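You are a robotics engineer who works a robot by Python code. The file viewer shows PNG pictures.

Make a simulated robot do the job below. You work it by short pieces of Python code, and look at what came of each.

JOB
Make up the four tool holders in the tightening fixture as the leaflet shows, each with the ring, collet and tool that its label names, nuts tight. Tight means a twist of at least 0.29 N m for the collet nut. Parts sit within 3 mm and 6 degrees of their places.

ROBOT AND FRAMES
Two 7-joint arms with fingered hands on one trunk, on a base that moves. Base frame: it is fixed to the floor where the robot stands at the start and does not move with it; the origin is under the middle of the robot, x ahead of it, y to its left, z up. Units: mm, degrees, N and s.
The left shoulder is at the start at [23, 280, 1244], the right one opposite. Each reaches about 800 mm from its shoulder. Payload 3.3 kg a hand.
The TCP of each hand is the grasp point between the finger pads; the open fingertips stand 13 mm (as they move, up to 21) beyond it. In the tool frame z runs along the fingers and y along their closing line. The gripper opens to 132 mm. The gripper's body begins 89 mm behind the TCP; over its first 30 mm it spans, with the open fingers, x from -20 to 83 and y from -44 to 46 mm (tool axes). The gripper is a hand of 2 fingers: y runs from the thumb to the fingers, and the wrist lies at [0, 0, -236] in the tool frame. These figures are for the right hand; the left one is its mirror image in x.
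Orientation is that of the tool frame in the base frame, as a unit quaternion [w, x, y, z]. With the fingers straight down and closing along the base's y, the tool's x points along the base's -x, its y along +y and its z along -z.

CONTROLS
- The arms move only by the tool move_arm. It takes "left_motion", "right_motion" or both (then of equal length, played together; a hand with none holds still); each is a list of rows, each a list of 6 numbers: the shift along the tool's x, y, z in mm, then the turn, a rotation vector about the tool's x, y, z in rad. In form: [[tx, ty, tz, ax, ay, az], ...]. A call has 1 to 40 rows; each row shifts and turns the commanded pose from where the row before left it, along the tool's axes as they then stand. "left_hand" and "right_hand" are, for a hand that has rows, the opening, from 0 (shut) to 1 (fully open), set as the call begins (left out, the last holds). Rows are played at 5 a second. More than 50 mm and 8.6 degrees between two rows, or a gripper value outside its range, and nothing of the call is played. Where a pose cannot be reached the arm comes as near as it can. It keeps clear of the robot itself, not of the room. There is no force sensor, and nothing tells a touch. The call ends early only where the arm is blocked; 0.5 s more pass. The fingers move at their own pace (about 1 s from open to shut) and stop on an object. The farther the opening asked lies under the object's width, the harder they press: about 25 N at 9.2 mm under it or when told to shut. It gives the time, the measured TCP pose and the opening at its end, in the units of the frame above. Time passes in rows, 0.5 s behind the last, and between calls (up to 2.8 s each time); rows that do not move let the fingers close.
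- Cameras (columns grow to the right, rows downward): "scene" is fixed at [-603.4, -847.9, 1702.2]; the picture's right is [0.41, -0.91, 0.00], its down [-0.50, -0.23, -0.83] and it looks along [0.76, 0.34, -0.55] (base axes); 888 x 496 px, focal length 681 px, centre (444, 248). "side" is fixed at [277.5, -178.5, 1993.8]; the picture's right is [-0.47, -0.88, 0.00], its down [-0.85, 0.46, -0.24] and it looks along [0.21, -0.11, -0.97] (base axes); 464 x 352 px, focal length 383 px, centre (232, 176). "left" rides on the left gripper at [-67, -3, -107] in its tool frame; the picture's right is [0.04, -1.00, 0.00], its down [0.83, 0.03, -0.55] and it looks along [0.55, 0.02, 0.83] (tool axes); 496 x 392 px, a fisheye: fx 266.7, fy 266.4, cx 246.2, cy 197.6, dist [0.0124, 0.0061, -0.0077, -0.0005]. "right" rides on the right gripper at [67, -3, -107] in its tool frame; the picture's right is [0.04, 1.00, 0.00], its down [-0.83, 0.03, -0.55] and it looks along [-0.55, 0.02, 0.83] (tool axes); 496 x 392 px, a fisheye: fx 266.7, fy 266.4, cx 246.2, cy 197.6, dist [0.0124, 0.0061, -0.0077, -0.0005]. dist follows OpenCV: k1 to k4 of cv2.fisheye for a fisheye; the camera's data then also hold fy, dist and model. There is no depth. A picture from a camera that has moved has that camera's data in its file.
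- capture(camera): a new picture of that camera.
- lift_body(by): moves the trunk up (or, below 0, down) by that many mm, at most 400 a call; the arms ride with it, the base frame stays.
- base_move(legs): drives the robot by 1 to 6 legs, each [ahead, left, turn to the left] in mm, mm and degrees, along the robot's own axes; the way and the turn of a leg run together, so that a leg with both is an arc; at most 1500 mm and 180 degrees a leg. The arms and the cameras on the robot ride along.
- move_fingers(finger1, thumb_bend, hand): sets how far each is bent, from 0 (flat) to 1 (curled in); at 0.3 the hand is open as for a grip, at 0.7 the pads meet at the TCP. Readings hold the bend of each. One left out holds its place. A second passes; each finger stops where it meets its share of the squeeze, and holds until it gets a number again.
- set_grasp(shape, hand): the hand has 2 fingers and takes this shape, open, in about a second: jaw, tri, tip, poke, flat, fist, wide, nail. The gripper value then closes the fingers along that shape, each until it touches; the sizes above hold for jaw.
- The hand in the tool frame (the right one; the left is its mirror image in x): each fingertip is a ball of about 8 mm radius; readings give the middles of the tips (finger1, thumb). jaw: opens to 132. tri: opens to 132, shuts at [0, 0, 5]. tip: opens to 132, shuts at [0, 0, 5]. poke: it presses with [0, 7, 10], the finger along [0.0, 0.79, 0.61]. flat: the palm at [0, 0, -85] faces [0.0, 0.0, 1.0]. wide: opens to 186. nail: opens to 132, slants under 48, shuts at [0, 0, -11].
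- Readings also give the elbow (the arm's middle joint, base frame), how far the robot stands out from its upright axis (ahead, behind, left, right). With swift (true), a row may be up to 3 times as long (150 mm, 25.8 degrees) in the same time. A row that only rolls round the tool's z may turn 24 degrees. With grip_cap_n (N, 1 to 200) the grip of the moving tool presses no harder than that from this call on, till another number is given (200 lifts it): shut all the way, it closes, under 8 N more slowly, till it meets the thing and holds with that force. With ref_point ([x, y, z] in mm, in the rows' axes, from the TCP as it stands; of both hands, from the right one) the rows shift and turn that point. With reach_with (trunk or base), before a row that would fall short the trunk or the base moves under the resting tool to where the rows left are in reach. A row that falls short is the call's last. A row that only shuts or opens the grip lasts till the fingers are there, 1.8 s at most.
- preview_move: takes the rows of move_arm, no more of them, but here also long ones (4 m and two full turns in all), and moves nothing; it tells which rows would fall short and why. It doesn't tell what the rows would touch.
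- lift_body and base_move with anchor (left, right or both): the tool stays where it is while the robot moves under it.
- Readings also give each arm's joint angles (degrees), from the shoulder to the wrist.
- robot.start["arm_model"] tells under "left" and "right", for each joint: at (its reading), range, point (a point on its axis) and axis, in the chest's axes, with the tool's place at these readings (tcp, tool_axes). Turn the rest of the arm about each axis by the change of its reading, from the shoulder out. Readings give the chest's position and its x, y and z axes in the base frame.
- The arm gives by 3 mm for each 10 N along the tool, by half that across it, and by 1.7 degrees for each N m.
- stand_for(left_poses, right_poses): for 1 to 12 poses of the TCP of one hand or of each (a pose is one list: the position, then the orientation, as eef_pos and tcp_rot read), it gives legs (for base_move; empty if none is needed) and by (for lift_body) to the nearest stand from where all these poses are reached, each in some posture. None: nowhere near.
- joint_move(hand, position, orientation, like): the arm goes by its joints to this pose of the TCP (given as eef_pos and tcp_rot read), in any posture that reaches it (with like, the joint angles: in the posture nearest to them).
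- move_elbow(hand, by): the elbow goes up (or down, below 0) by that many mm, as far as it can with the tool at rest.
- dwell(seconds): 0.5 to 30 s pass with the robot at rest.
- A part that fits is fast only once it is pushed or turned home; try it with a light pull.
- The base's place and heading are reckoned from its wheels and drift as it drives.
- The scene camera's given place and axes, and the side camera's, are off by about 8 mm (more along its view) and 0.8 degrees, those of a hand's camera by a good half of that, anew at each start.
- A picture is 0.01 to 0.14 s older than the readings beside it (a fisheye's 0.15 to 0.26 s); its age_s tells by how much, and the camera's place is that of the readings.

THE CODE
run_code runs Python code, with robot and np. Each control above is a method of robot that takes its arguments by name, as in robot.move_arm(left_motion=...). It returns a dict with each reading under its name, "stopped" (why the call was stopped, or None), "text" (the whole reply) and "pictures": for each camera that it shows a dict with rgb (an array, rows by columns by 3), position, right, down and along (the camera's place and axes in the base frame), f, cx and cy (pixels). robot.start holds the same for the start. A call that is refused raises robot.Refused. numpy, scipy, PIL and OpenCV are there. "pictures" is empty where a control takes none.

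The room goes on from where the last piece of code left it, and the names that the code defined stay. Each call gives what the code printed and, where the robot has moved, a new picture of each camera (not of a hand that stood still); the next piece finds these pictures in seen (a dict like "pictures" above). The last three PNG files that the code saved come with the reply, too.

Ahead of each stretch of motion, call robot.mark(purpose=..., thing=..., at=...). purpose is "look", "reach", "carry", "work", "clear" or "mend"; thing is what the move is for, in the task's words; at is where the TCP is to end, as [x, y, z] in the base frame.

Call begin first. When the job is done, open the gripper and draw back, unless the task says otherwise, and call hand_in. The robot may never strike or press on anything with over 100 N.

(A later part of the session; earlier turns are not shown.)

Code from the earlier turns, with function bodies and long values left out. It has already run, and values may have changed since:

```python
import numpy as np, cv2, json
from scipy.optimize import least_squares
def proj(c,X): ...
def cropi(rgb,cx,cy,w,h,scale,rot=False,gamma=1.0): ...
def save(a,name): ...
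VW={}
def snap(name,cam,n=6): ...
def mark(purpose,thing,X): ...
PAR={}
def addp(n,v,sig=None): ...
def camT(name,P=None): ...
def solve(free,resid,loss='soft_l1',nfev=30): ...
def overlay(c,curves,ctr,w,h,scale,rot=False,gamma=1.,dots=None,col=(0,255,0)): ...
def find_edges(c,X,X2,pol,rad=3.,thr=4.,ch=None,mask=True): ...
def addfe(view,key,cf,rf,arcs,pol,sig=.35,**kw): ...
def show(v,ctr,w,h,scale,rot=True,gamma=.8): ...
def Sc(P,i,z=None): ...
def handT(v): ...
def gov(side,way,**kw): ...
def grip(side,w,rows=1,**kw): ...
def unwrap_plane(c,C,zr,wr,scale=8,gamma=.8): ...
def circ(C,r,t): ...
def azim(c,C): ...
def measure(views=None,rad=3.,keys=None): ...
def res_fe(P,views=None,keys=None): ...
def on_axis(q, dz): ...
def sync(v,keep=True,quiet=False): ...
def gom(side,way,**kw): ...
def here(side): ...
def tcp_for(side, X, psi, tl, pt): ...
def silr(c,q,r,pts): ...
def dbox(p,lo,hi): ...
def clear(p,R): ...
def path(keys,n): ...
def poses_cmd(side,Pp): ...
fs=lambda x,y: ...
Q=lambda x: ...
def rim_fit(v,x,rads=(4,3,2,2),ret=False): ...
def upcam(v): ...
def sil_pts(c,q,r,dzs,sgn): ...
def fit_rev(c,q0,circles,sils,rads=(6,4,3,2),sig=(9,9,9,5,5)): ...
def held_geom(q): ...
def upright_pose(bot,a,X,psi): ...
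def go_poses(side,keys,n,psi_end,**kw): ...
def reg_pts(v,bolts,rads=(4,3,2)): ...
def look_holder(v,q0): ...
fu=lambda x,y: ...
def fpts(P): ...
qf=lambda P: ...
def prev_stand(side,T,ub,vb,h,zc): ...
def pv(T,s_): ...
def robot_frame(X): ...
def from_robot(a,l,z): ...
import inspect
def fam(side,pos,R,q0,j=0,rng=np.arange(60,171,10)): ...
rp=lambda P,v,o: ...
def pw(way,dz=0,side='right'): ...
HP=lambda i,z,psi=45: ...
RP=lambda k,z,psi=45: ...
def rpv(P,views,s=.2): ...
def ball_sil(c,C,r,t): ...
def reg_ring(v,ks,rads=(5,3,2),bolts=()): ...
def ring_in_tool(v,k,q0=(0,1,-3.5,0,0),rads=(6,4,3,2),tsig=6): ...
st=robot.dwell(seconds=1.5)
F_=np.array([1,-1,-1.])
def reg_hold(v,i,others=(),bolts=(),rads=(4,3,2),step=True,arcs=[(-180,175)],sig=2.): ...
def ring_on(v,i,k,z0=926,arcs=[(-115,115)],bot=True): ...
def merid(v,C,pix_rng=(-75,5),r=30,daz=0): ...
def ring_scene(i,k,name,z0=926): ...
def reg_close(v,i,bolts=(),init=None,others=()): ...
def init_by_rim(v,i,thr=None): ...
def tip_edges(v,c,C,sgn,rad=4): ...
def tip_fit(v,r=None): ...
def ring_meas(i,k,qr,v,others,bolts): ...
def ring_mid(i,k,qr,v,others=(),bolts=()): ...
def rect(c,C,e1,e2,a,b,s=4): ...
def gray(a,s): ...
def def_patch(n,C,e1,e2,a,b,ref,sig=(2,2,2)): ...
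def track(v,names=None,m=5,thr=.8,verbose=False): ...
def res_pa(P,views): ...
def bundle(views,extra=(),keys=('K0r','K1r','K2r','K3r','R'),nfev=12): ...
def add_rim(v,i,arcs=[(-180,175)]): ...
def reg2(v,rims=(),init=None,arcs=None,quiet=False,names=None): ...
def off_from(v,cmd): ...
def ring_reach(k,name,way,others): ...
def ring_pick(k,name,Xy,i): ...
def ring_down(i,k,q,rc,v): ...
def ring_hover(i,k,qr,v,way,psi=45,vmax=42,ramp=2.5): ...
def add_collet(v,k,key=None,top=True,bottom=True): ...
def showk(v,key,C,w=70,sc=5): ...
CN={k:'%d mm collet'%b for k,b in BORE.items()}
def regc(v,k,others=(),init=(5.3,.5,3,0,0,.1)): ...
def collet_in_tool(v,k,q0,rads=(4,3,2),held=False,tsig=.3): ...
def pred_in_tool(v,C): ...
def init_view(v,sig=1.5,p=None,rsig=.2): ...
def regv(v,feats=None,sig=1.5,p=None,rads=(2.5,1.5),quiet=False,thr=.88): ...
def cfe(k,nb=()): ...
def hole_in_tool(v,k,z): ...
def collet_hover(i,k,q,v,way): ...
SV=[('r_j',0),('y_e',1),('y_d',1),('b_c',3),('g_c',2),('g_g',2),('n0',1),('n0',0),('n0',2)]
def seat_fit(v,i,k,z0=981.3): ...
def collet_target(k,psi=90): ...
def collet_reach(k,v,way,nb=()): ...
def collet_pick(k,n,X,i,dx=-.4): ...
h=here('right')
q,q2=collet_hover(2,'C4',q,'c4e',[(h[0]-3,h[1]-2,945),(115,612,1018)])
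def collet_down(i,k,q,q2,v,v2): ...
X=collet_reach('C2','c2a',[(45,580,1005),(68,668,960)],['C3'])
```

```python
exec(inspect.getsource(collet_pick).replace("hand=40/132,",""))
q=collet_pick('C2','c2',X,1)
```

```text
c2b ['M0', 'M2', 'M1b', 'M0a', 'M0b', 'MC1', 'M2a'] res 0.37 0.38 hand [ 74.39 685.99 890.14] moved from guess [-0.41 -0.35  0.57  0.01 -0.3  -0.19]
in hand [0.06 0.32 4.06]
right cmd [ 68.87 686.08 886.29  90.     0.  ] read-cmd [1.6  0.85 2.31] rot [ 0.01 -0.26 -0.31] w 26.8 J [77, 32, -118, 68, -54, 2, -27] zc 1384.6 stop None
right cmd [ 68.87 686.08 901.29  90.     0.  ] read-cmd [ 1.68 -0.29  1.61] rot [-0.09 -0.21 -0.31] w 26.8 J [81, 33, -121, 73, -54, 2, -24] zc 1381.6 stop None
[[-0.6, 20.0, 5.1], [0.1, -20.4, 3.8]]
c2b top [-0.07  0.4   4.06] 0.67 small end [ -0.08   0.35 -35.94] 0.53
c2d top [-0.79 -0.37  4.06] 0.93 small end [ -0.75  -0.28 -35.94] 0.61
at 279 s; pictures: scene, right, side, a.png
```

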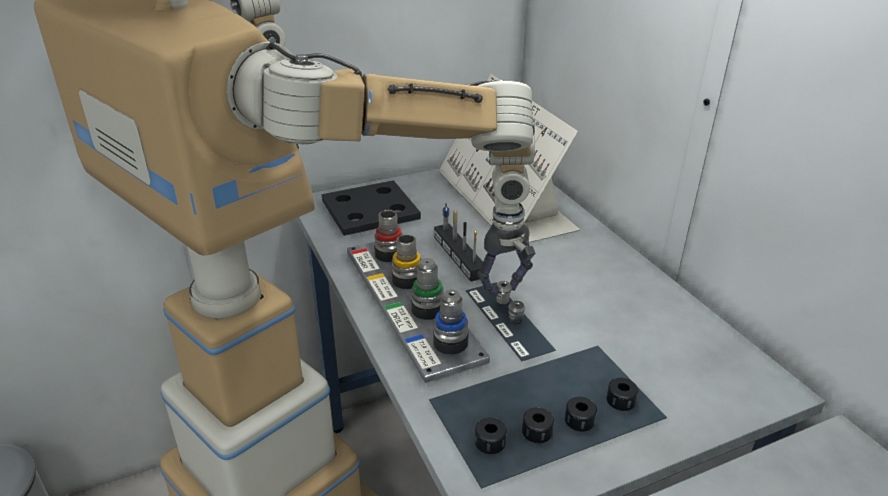

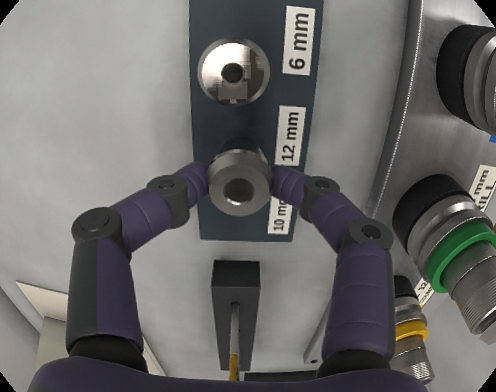

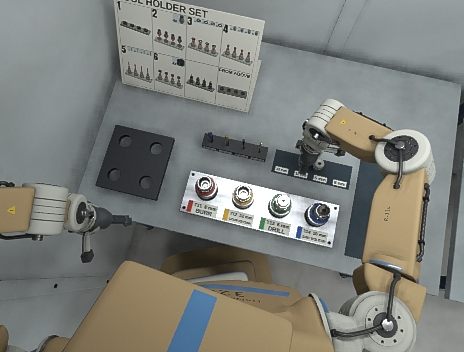

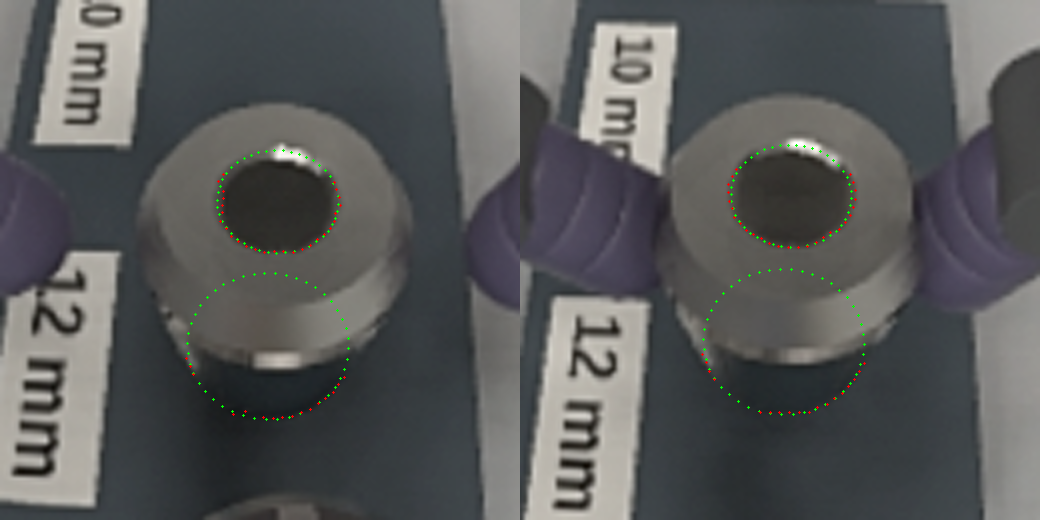

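```python
h=here('right'); q,q2=collet_hover(1,'C2',q,'c2e',[(h[0]-3,h[1]-4,945),(-5,605,1018)])
p,R=handT('c2e'); e=np.linalg.norm((p+R@(q2[:3]*F_)-PAR['hq1'])[:2])
if e<4 and st['right_width']>23: collet_down(1,'C2',q,q2,'c2e','c2f')
```

```text
right cmd [ -78.68  537.74 1008.73   90.      0.  ] read-cmd [2.17 0.25 0.97] rot [ 0.01 -0.26 -0.31] w 26.7 J [94, 15, -111, 105, -70, -2, 22] zc 1383.0 stop None
c2e ['L1a', 'L1b', 'K1', 'K2', 'K3', 'M0a', 'MC1'] res 0.37  hand [ -75.16  536.59 1012.96] moved from guess [-1.04 -0.08  0.65  0.01 -0.19 -0.26]
sync c2e hand [ -75.16  536.59 1012.96] OFF [ 3.51 -1.15  4.24] rot [ 0.06 -0.09 -0.21]
c2e top [-1.08 -0.31  4.06] 0.66 small end [ -0.84  -0.22 -35.94] 0.57
top - holder [-0.97  0.29 46.44] end - holder [-0.67  0.42  6.44]
right cmd [-77.09 537.37 980.85  90.     0.  ] read-cmd [-0.02 -0.07  1.55] rot [-0.09 -0.21 -0.31] w 26.8 J [90, 15, -113, 102, -67, -5, 20] zc 1383.0 stop None
right cmd [-77.09 537.37 980.85  90.     0.  ] read-cmd [0.13 0.21 1.25] rot [ 0.01 -0.26 -0.31] w 47.3 J [90, 15, -113, 102, -67, -5, 20] zc 1383.0 stop None
c2f ['L0a', 'L1a', 'L1b', 'K2', 'K3', 'M0a', 'MC1'] res 0.31  hand [-72.55 536.77 985.14] moved from guess [ 0.61  0.33  0.3  -0.04 -0.22 -0.25]
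c2f C2 top [-75.29 535.87 981.35] over rim 10.77 0.69
at 286 s; pictures: scene, right, side, a.png
```

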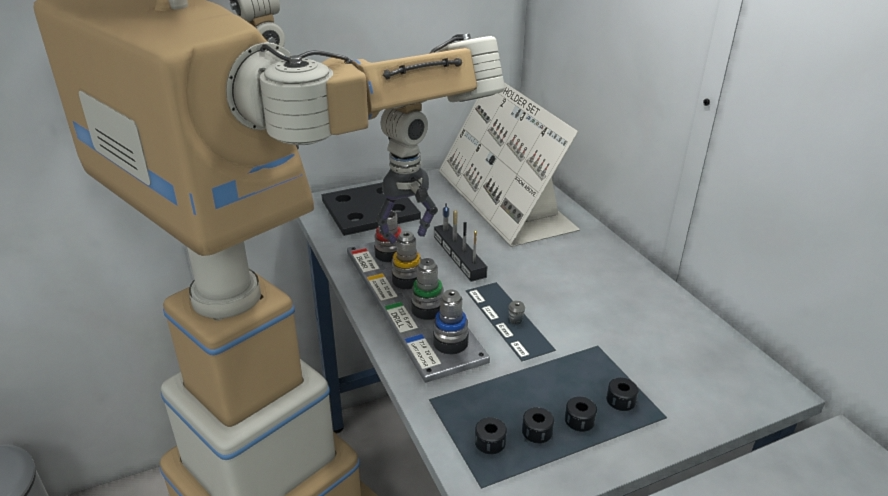

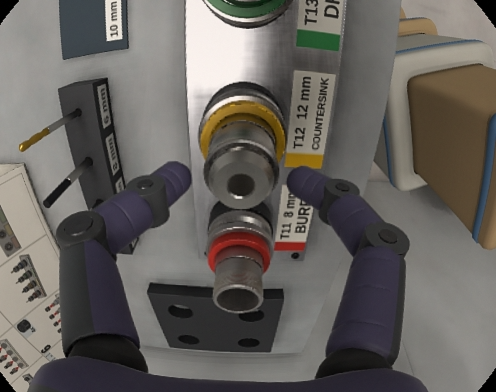

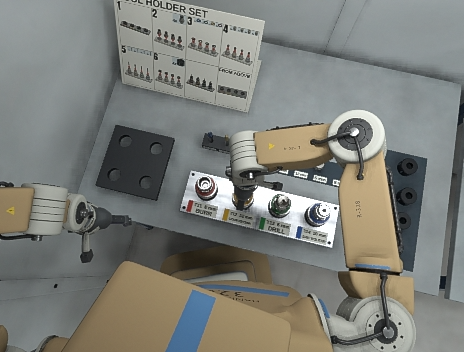

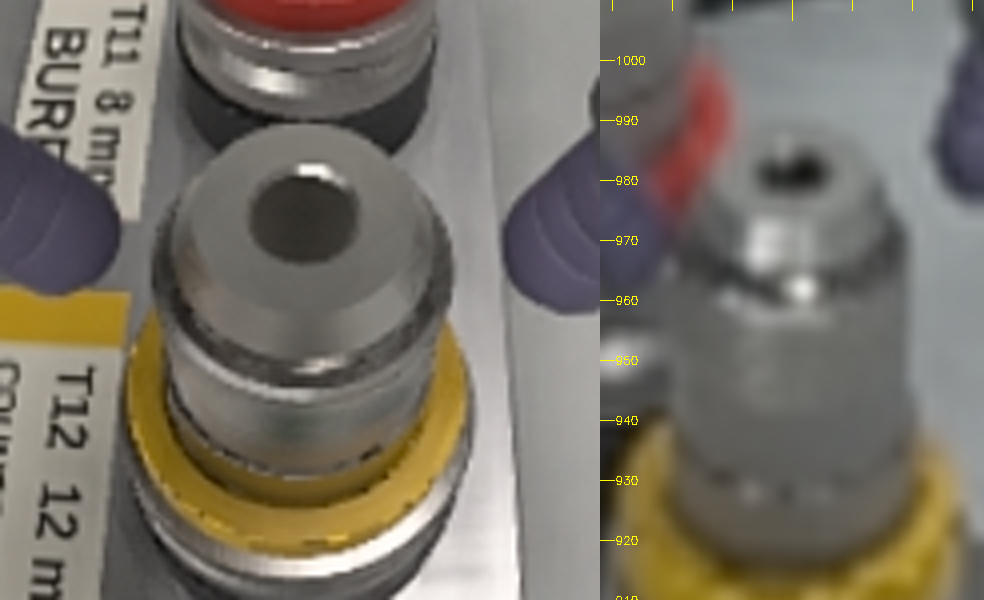

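```python
X=collet_reach('C3','c3a',[(-45,560,1008),(60,635,990),(115,680,950)])
q=collet_pick('C3','c3',X,0,dx=-.5)
```

```text
right cmd [118.56 690.26 894.96  90.     0.  ] read-cmd [2.32 0.65 0.44] rot [-0.09 -0.21 -0.31] w 47.8 J [82, 39, -126, 74, -49, 4, -28] zc 1380.9 stop None
c3a ['M0', 'M2', 'M1a', 'M0a', 'M0b', 'MC1', 'M2a', 'M2b', 'L2c'] res 0.29 0.3 hand [124.25 690.71 897.51] moved from guess [-0.05  1.38 -1.11 -0.19 -0.33 -0.19]
sync c3a hand [124.25 690.71 897.51] OFF [5.7  0.44 2.55] rot [-0.14 -0.23 -0.14]
to go (tool axes) [-0.57  1.24  7.59]
c3b ['M0', 'M2', 'M1a', 'M0a', 'M0b', 'MC1', 'M2a', 'M2b', 'L2c'] res 0.38 0.25 hand [122.34 689.23 891.38] moved from guess [-1.36 -0.04  1.77 -0.21 -0.27 -0.18]
in hand [1.16 0.44 2.83]
off centre
at 290 s; pictures: scene, right, side, a.png
```

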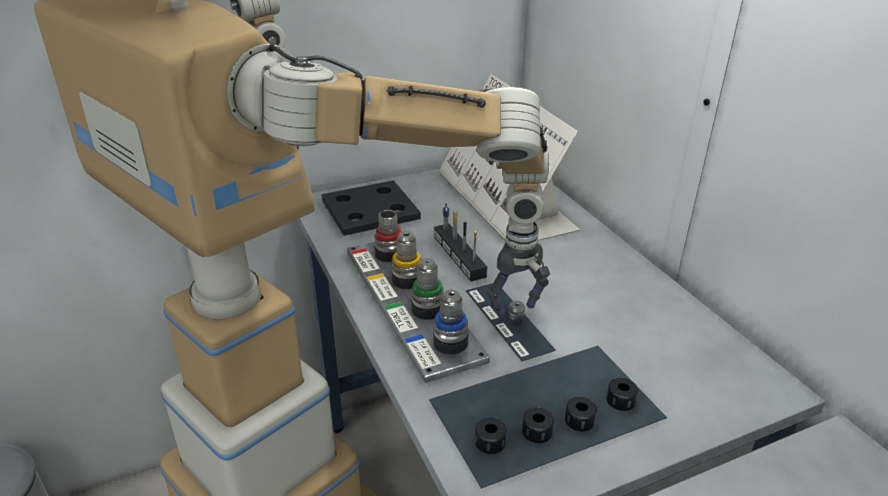

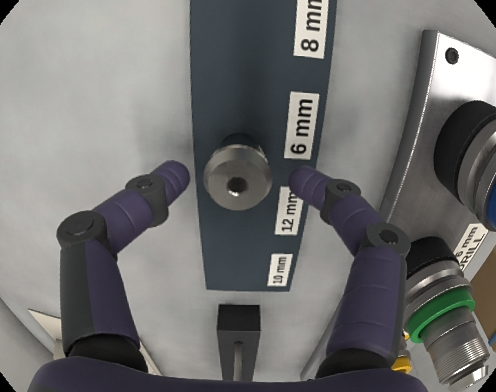

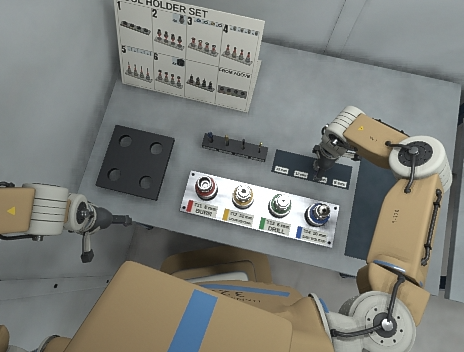

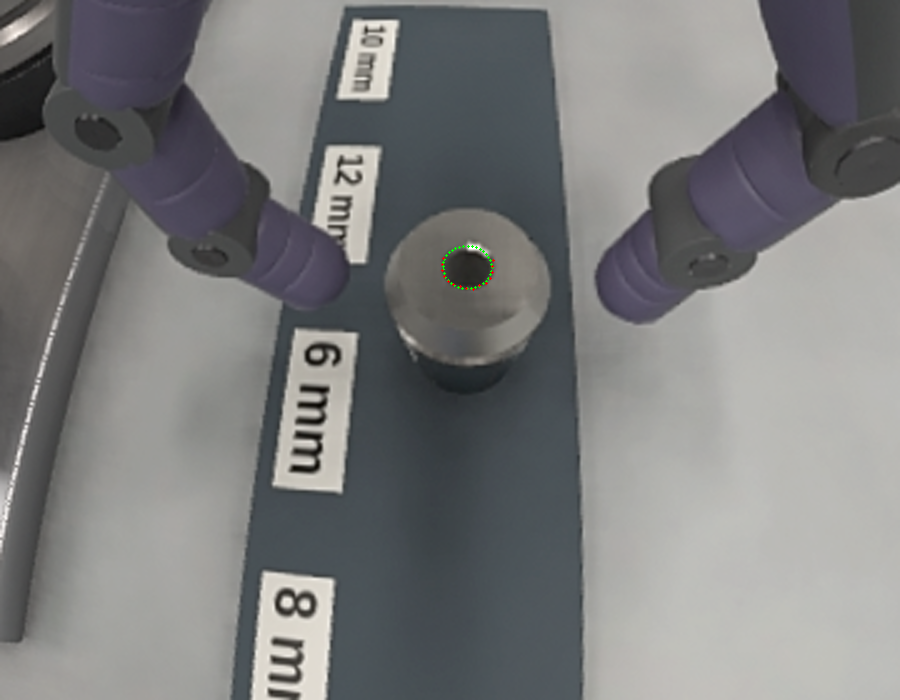

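```python
sync('c3b',keep=False,quiet=True); X=collet_target('C3')
gov('right',[tuple(X+[-.1,0,-.2])],post=1,quiet=True)
snap('c3c','right',3); regv('c3c',cfe('C3')); t=pred_in_tool('c3c',PAR['cC3']); print(t)
grip('right',0,1)
mark('carry',CN['C3'],HP(0,984)); h=here('right'); gov('right',[(h[0],h[1],h[2]+15)],vmax=7); print(st['right_fingertips'])
snap('c3d','right',3); o=[]
for v in ('c3c','c3d'): q,q2,im=hole_in_tool(v,'C3',t[2]); o.append(im)
save(np.hstack(o),'a.png')
```

```text
c3c ['M0', 'M2', 'M1a', 'M1b', 'M0a', 'M0b', 'MC1', 'M2a', 'M2b', 'L2c'] res 0.42 0.29 hand [123.18 688.68 889.84] moved from guess [-0.77 -0.63  0.34 -0.22 -0.19 -0.23]
[0.31 0.98 4.38 0.   0.  ]
right cmd [118.74 689.26 885.7   90.     0.  ] read-cmd [ 2.71 -0.93  0.5 ] rot [-0.09 -0.21 -0.31] w 26.6 J [81, 39, -126, 73, -48, 4, -29] zc 1380.9 stop None
right cmd [118.74 689.26 900.7   90.     0.  ] read-cmd [ 1.45 -1.93  0.9 ] rot [-0.09 -0.21 -0.31] w 26.4 J [83, 40, -125, 76, -50, 3, -28] zc 1380.9 stop None
[[0.3, 20.8, 4.7], [0.0, -18.8, 3.4]]
c3c top [0.18 1.05 4.38] 0.38 small end [  0.36   1.11 -35.62] 0.32
c3d top [-2.63 -1.6   4.38] 0.54 small end [ -1.71  -0.52 -35.62] 0.33
at 293 s; pictures: scene, right, side, a.png
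```

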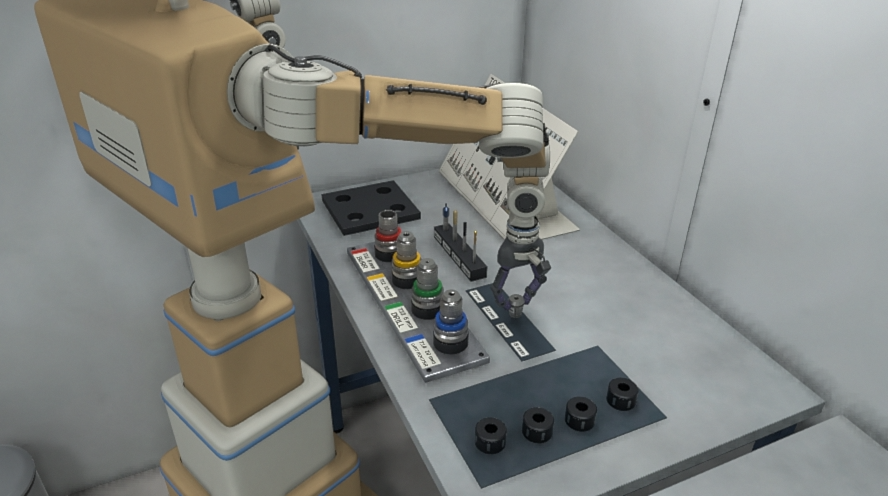

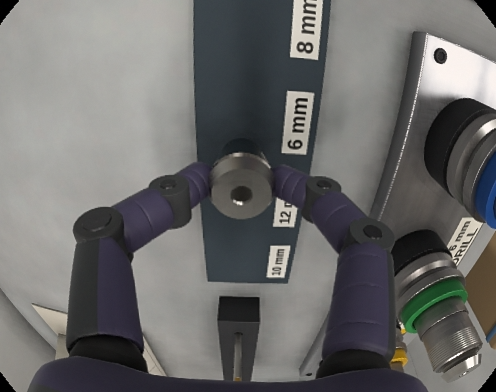

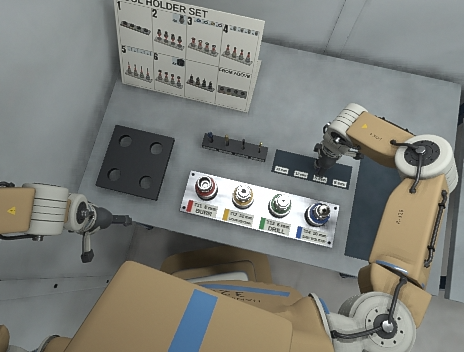

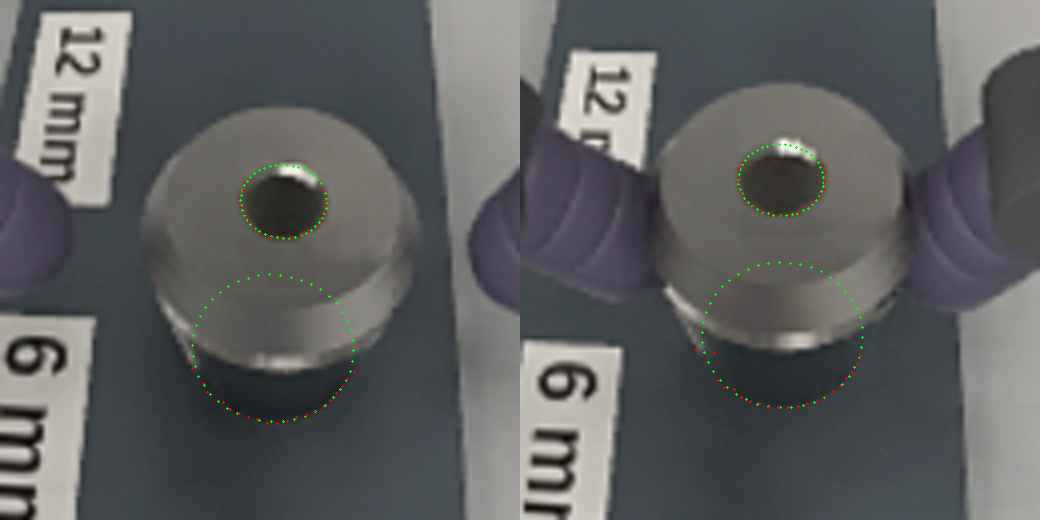

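```python
q,q2,im=hole_in_tool('c3d','C3',6.5)
h=here('right'); q,q2=collet_hover(0,'C3',q,'c3e',[(h[0]-4,h[1]-4,945),(20,622,1015),(-130,570,1022)])
```

```text
c3d top [-1.36 -1.57  6.5 ] 0.36 small end [ -0.9   -0.69 -33.5 ] 0.27
right cmd [-188.1   538.84 1006.37   90.      0.  ] read-cmd [ 3.26 -0.92  0.03] rot [ 0.1  -0.05 -0.06] w 26.7 J [91, -5, -110, 76, -70, 6, 15] zc 1381.3 stop None
c3e ['L0a', 'L0b', 'K0', 'K1', 'K2'] res 0.45  hand [-184.27  537.56 1010.08] moved from guess [-0.22  0.07 -0.44 -0.01  0.04 -0.04]
sync c3e hand [-184.27  537.56 1010.08] OFF [ 3.83 -1.29  3.71] rot [0.04 0.14 0.01]
c3e top [-1.71 -1.37  6.5 ] 0.39 small end [ -0.99  -0.41 -33.5 ] 0.32
top - holder [-0.62  0.29 45.6 ] end - holder [-0.    1.27  5.6 ]
at 298 s; pictures: scene, right, side, a.png
```

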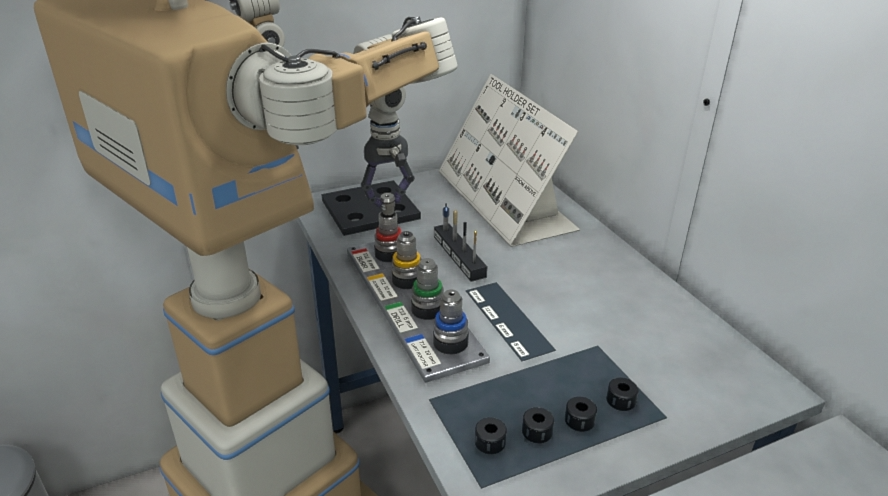

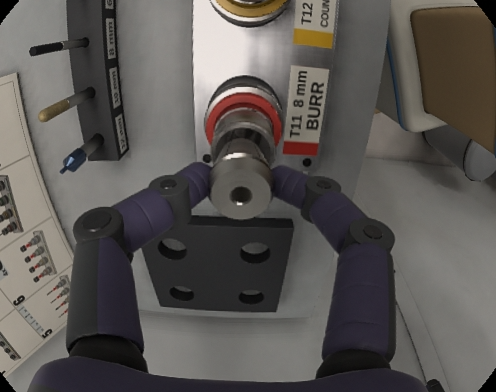

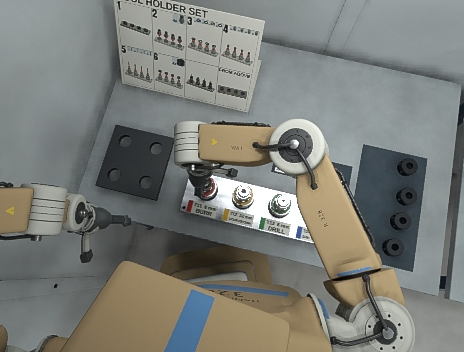

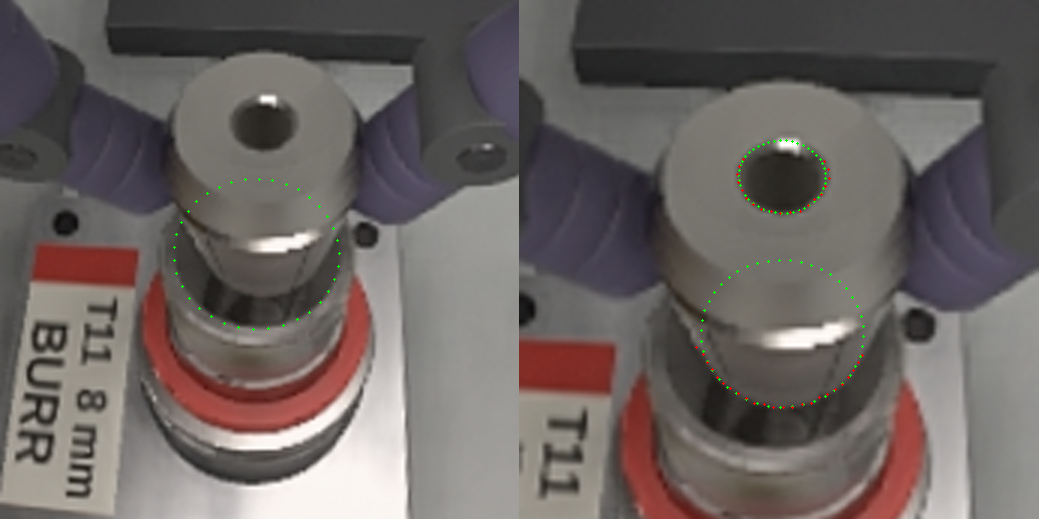

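```python
collet_down(0,'C3',q,q2,'c3e','c3f')
TP={'T1':(-210.5,686),'T2':(-160.3,686),'T3':(-110.3,686),'T4':(-60.3,686)}
o=[]
for k,vs in (('T1',('y_f','y_e','r_k','c3f')),('T2',('y_f','y_e','c3e','c3f')),('T3',('y_f','r_j','c3e','c2f')),('T4',('r_j','c1b','c2f','g_h'))):
    o.append(np.hstack([unwrap_plane(camT(v),np.r_[TP[k],900],(872,972),13,8) for v in vs]))
save(np.hstack(o[:2]),'b.png'); save(np.hstack(o[2:]),'c.png')
```

```text
right cmd [-187.05  537.96  981.77   90.      0.  ] read-cmd [ 1.2  -1.76  0.43] rot [ 0.    0.   -0.06] w 26.7 J [88, -6, -112, 73, -68, 4, 13] zc 1383.9 stop None
right cmd [-187.05  537.96  981.77   90.      0.  ] read-cmd [ 1.43 -0.07  1.03] rot [ 0.    0.   -0.06] w 46.4 J [88, -6, -112, 73, -68, 4, 13] zc 1383.9 stop None
c3f ['L0a', 'L0b', 'K0', 'K1', 'K2'] res 0.38  hand [-182.77  537.27  985.32] moved from guess [ 0.48  0.5  -0.18  0.04  0.01 -0.02]
c3f C3 top [-185.34  536.02  981.42] over rim 10.43 0.53
at 301 s; pictures: scene, right, side, a.png, b.png, c.png
```

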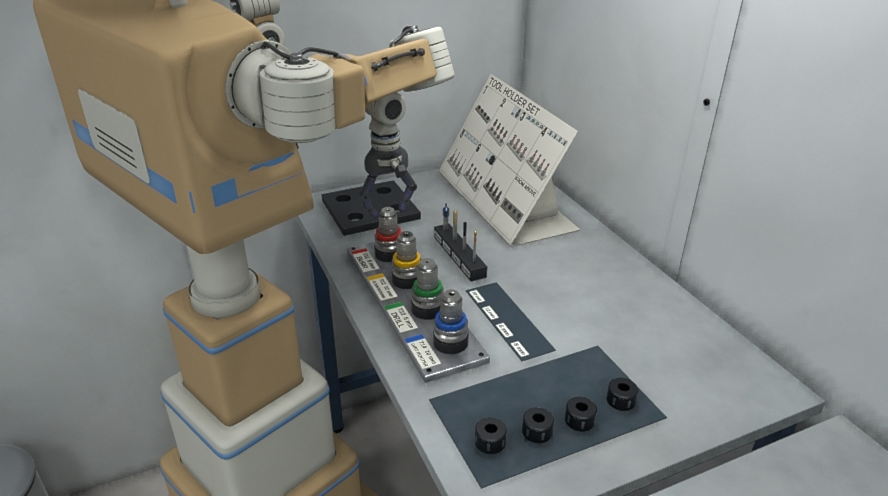

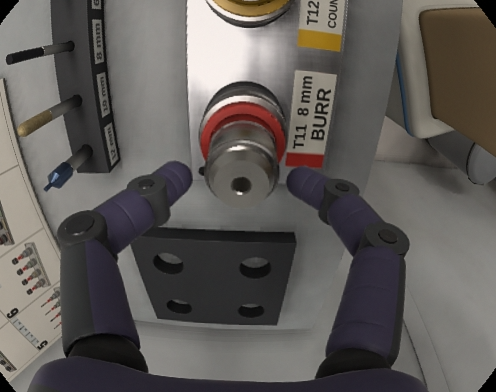

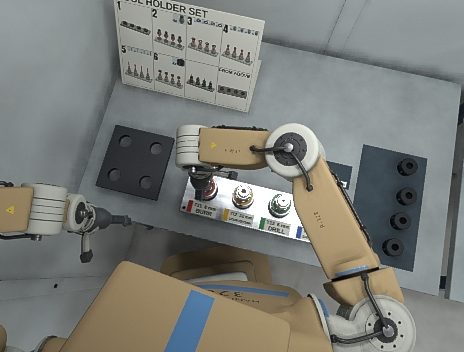

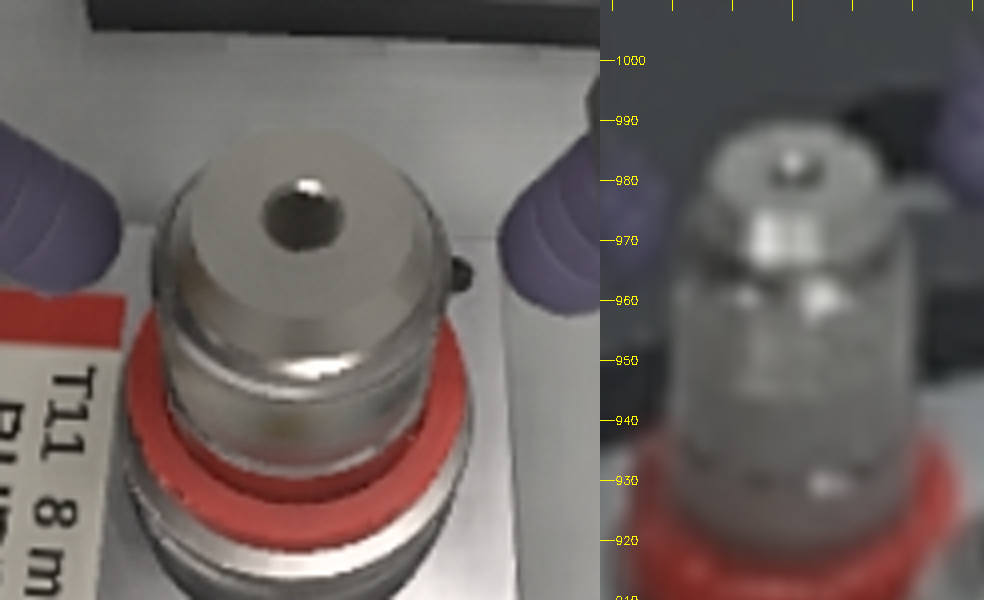

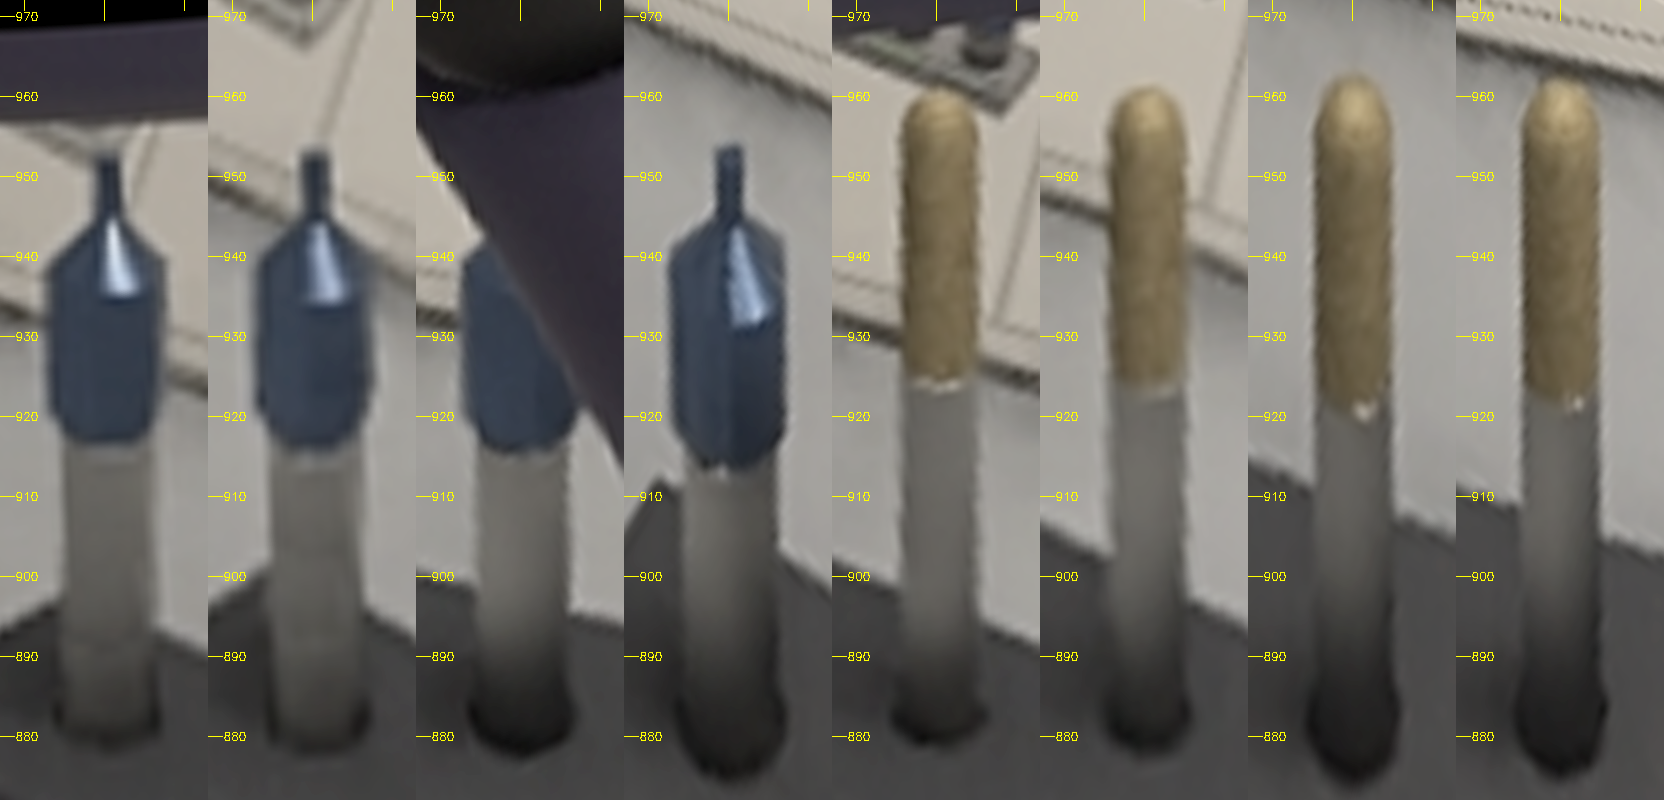

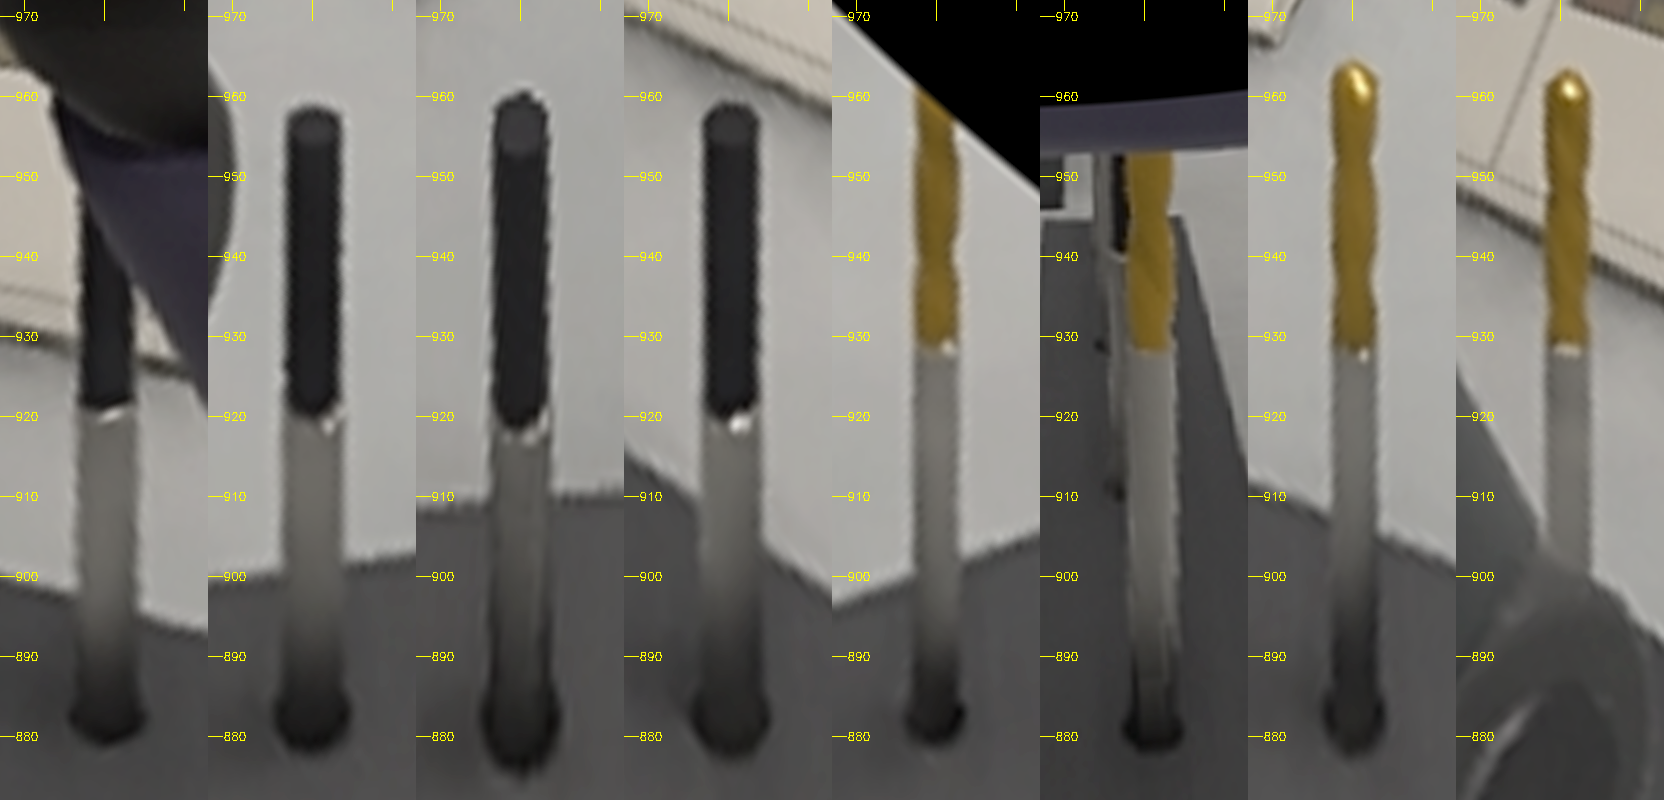

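```python
TG={'T1':dict(d=12,zs=920,top=952,rc=7.3,cut=(924,937),ch=(1,0,-1),pol=1),
    'T2':dict(d=10,zs=926,top=959,rc=4.8,cut=(930,953),ch=(-1,0,1),pol=1),
    'T3':dict(d=8,zs=923,top=956,rc=3.5,cut=(927,953),ch=None,pol=1),
    'T4':dict(d=6,zs=930,top=962,rc=2.7,cut=(933,957),ch=(-1,0,1),pol=1)}
def sil_meas(c,q,r,dzs,pol,rad,thr,ch=None):
    out=[]
    ok1,p1,n1=find_edges(c,*sil_pts(c,q,r,dzs,1),pol,rad,thr,ch=ch); ok2,p2,n2=find_edges(c,*sil_pts(c,q,r,dzs,-1),pol,rad,thr,ch=ch)
    ok=ok1&ok2
    if ok.sum()>=4: out=[(r,dzs[ok],1,p1[ok],n1[ok]),(r,dzs[ok],-1,p2[ok],n2[ok])]
    return out
TV=['r_g','r_j','r_k','y_d','y_e','y_f','g_c','c1a','c1b','c2e','c2f','c3e','c3f','g_h','b_c','b_d','n0']
def fit_tool(k,views,q0):
    g=TG[k]; x=np.r_[q0,g['rc'],g['d']/2-.2]
    for rad in (3,2,1.5):
        M=[]; q=np.r_[x[:2],935,x[2:4]]
        for v in views:
            c=camT(v)
            if (q[:3]-c['position'])@c['R'][:,2]<40: continue
            M+=[(v,c,4)+m for m in sil_meas(c,q,x[4],np.arange(*g['cut'],1.5)-935,0,rad,12)]
            M+=[(v,c,5)+m for m in sil_meas(c,q,x[5],np.arange(890,g['zs']-4,1.5)-935,0,rad,7)]
        f=lambda x:np.concatenate([((proj(c,sil_pts(c,np.r_[x[:2],935,x[2:4]],x[j],dzs,sgn)[0])-p)*n).sum(1)/.35 for v,c,j,r,dzs,sgn,p,n in M]+[x[2:4]/2])
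        r_=least_squares(f,x,loss='soft_l1'); x=r_.x
    print(k,x,'px',round(np.median(np.abs(r_.fun))*.35,2),sorted(set(m[0] for m in M))); return x
TX={k:fit_tool(k,TV,np.r_[TP[k],0,0]+[.6,0,0,0]) for k in TG}
addp('flo',[-40.,8.,-28.4],[8,1,.1])
for v,i in SV[:6]:
    addfe(v,'Y%di'%i,lambda P,i=i:P['hq%d'%i]+[0,0,P['flo'][2]],lambda P:P['flo'][1],[(120,240)],1,thr=6,mask=False)
vs=[v for v,i in SV[:6]]
for rad in (2.5,1.5): measure(vs,rad,keys='Y'); solve(['flo'],lambda P:res_fe(P,vs,'Y'))
print(PAR['flo']); o=[]
for v,i in (('r_j',0),('y_e',1),('g_c',2),('b_c',3)):
    c=camT(v); C=PAR['hq%d'%i]; o.append(overlay(c,[circ(C+[0,0,dz],PAR['flo'][1],azim(c,C)+np.arange(150,211,12)) for dz in (-28.4,-35,-40,-45,-50)],proj(c,C-[0,0,28])[0],50,50,8,True,.7))
save(np.hstack(o),'a.png')
```

```text
T1 [-210.67  686.36   -0.4    -0.62    7.48    5.93] px 0.19 ['b_c', 'c1a', 'c1b', 'c3e', 'c3f', 'g_c', 'n0', 'r_g', 'r_j', 'r_k', 'y_d', 'y_e', 'y_f']
T2 [-160.42  686.73   -0.28    0.54    4.93    4.96] px 0.14 ['b_c', 'b_d', 'c1b', 'c2e', 'c3e', 'c3f', 'g_c', 'n0', 'y_d', 'y_e', 'y_f']
T3 [-110.25  686.69    0.04    0.05    3.54    3.95] px 0.12 ['b_c', 'b_d', 'c1a', 'c2e', 'c2f', 'c3e', 'c3f', 'g_c', 'g_h', 'n0', 'r_g', 'r_j', 'r_k', 'y_d', 'y_e', 'y_f']
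T4 [-60.23 686.83  -0.06  -0.3    2.75   2.97] px 0.18 ['b_c', 'b_d', 'c1a', 'c1b', 'c2e', 'c2f', 'g_c', 'g_h', 'n0', 'r_g', 'r_j', 'r_k']
[-40.     8.29 -28.42]
at 301 s; pictures: a.png
```

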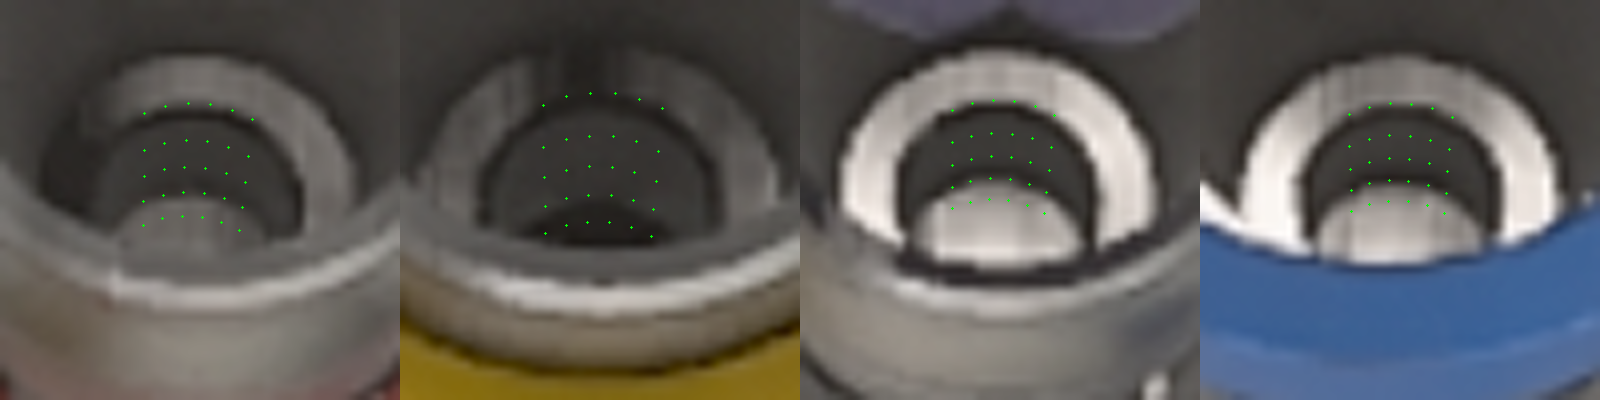

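```python
def tpath(k,i,tl=0,psi=90):
    u,v=TX[k][:2]; s=Sc(PAR,i)
    return [(u,v,985,psi,tl),(u,v,935,psi,tl),(u,v,985,psi,tl),((u+s[0])/2,620,1072,psi,tl),(s[0],536,1068,psi,tl),(s[0],536,1003,psi,tl),(s[0],536,1055,psi,tl)]
print(pw(tpath('T3',0)+tpath('T2',3)+tpath('T4',2)))
print(pw(tpath('T1',1)))
print(pw(tpath('T1',1,15)))
```

```text
right hand would fall short: row 9 (row 9: joint 3 at its end (1 is at the shoulder); short by 32.0 mm and 0.0 degrees; another posture of the arm reaches the last pose; with reach_with the robot looks for a place from which the r
right hand would fall short: row 1, 2, 3 (row 1: the arm would meet the robot's body; short by 60.0 mm and 0.0 degrees; another posture of the arm reaches the last pose; with reach_with the robot looks for a place from which the r
every row is in reach
at 301 s; pictures: scene, side
```

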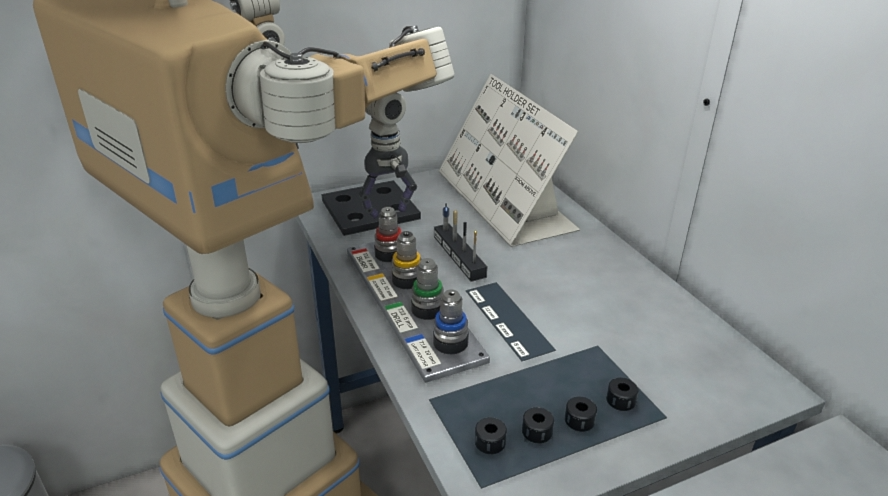

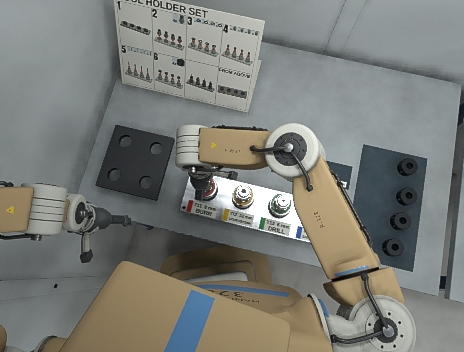

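```python
for k,g in TG.items():
    x=TX[k]; b=on_axis(np.r_[x[:2],935,x[2:4]],882.5-935)[:3]
    addp('h'+k,np.r_[b,g['d']/2+.9],[.7,.7,1,.5]); addp('t'+k,[g['top']-{'T1':0,'T2':4.9,'T3':0,'T4':1.5}[k]],[3.])
def tax(k,z): x=TX[k]; return on_axis(np.r_[x[:2],935,x[2:4]],z-935)[:3]
def add_hole(v,k,arcs=[(-80,80)]): addfe(v,'H'+k,lambda P:P['h'+k][:3],lambda P:P['h'+k][3],arcs,1,thr=5,mask=True,sig=.5)
HV={'T1':['y_d','y_e','y_f','r_k','c3e','c3f','n0'],'T2':['y_d','y_e','y_f','c3e','c3f','g_c','n0'],'T3':['r_g','r_j','r_k','y_e','y_f','c3e','c3f','c2f','c2e','n0'],'T4':['r_g','r_j','r_k','c1a','c1b','c2e','c2f','g_c','g_h','n0','c2a']}
for k,vs in HV.items():
    for v in vs: add_hole(v,k)
vs=sorted(set(sum(HV.values(),[])))
for rad in (2,1.5): measure(vs,rad,keys='HT'); s=solve(['h'+k for k in TG],lambda P:res_fe(P,vs,'HT'))
for k in TG: print(k,PAR['h'+k],s['h'+k],tax(k,882.5))
# leaflet plane
c=camT('n0'); c2=camT('y_f'); c3=camT('c3f')
save(np.hstack([cropi(VW['y_f']['rgb'],170,345,200,94,4,True,.9)]),'a.png')
o=[showk(v,'H'+k,PAR['h'+k][:3],40,7) for k in TG for v in HV[k][2:4]]
save(np.vstack([np.hstack(o[:4]),np.hstack(o[4:])]),'b.png')
```

```text
T1 [-210.31  686.52  882.39    6.99] [0.26 0.36 0.38 0.27] [-210.3   686.92  882.5 ]
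T2 [-160.31  686.29  882.42    5.89] [0.23 0.37 0.39 0.28] [-160.16  686.23  882.5 ]
T3 [-110.32  686.48  882.36    5.06] [0.13 0.32 0.39 0.26] [-110.29  686.64  882.5 ]
T4 [-60.2  687.04 881.28   4.  ] [0.19 0.14 0.32 0.26] [-60.18 687.11 882.5 ]
at 301 s; pictures: a.png, b.png
```

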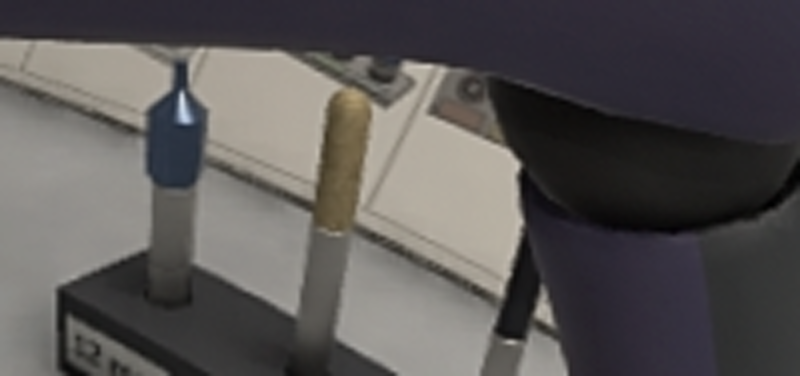

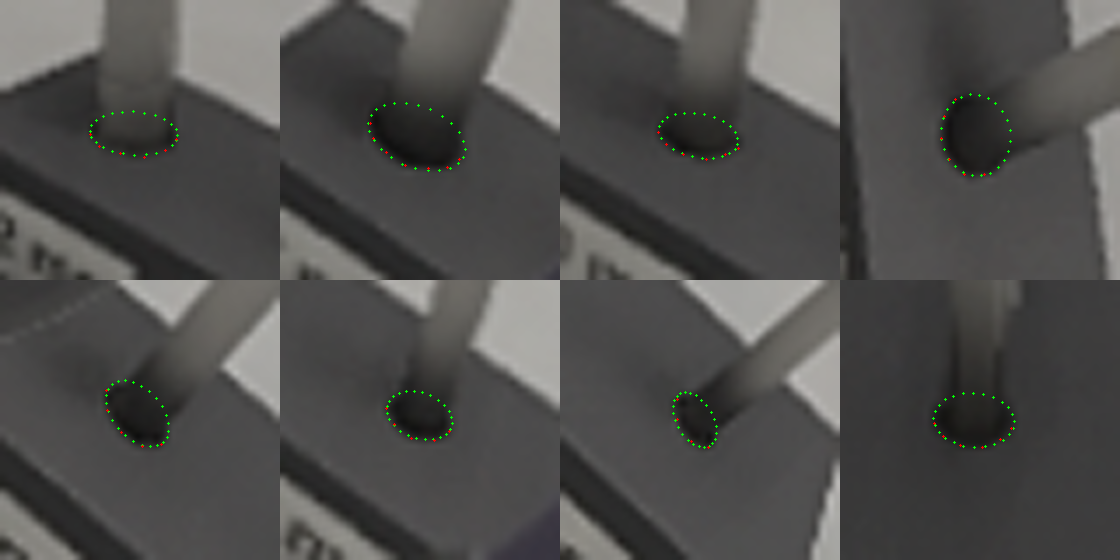

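```python
for j,k in enumerate(TG): PAR['h'+k]=np.r_[-210.3+50*j,686.6,882.3,TG[k]['d']/2+1]
TN={'T1':'12 mm countersink','T2':'10 mm grit router','T3':'8 mm burr','T4':'6 mm drill'}
def tool_target(k,tl=0,z=934,psi=90): return tcp_for('right',tax(k,z),psi,tl,(-.3,-.2,4.8))
X=tool_target('T3'); h=here('right'); mark('reach',TN['T3'],X)
gom('right',[(h[0],h[1],h[2]+18),(-165,590,1008),(-117,672,992),(X[0],X[1],970),(X[0],X[1],950)],post=3,hand=40/132)
snap('t3a','right',4); regv('t3a',sig=2)
c=camT('t3a')
save(overlay(c,[circ(PAR['h'+k][:3],PAR['h'+k][3],np.arange(0,360,20)) for k in TG]+[circ(tax(k,TG[k]['top']),TG[k]['rc'],np.arange(0,360,20)) for k in TG],(248,170),400,340,3,True,.7),'a.png')
```

```text
right cmd [-114.39  687.59  945.93   90.      0.  ] read-cmd [ 0.54 -0.82  1.67] rot [ 0.06 -0.15 -0.06] w 39.5 J [83, -3, -126, 39, -60, 22, -17] zc 1384.3 stop None
t3a ['L0b'] res 0.04  hand [-110.08  687.23  949.37] moved from guess [-0.14  0.64 -0.62  0.04 -0.01 -0.02]
at 303 s; pictures: scene, right, side, a.png
```

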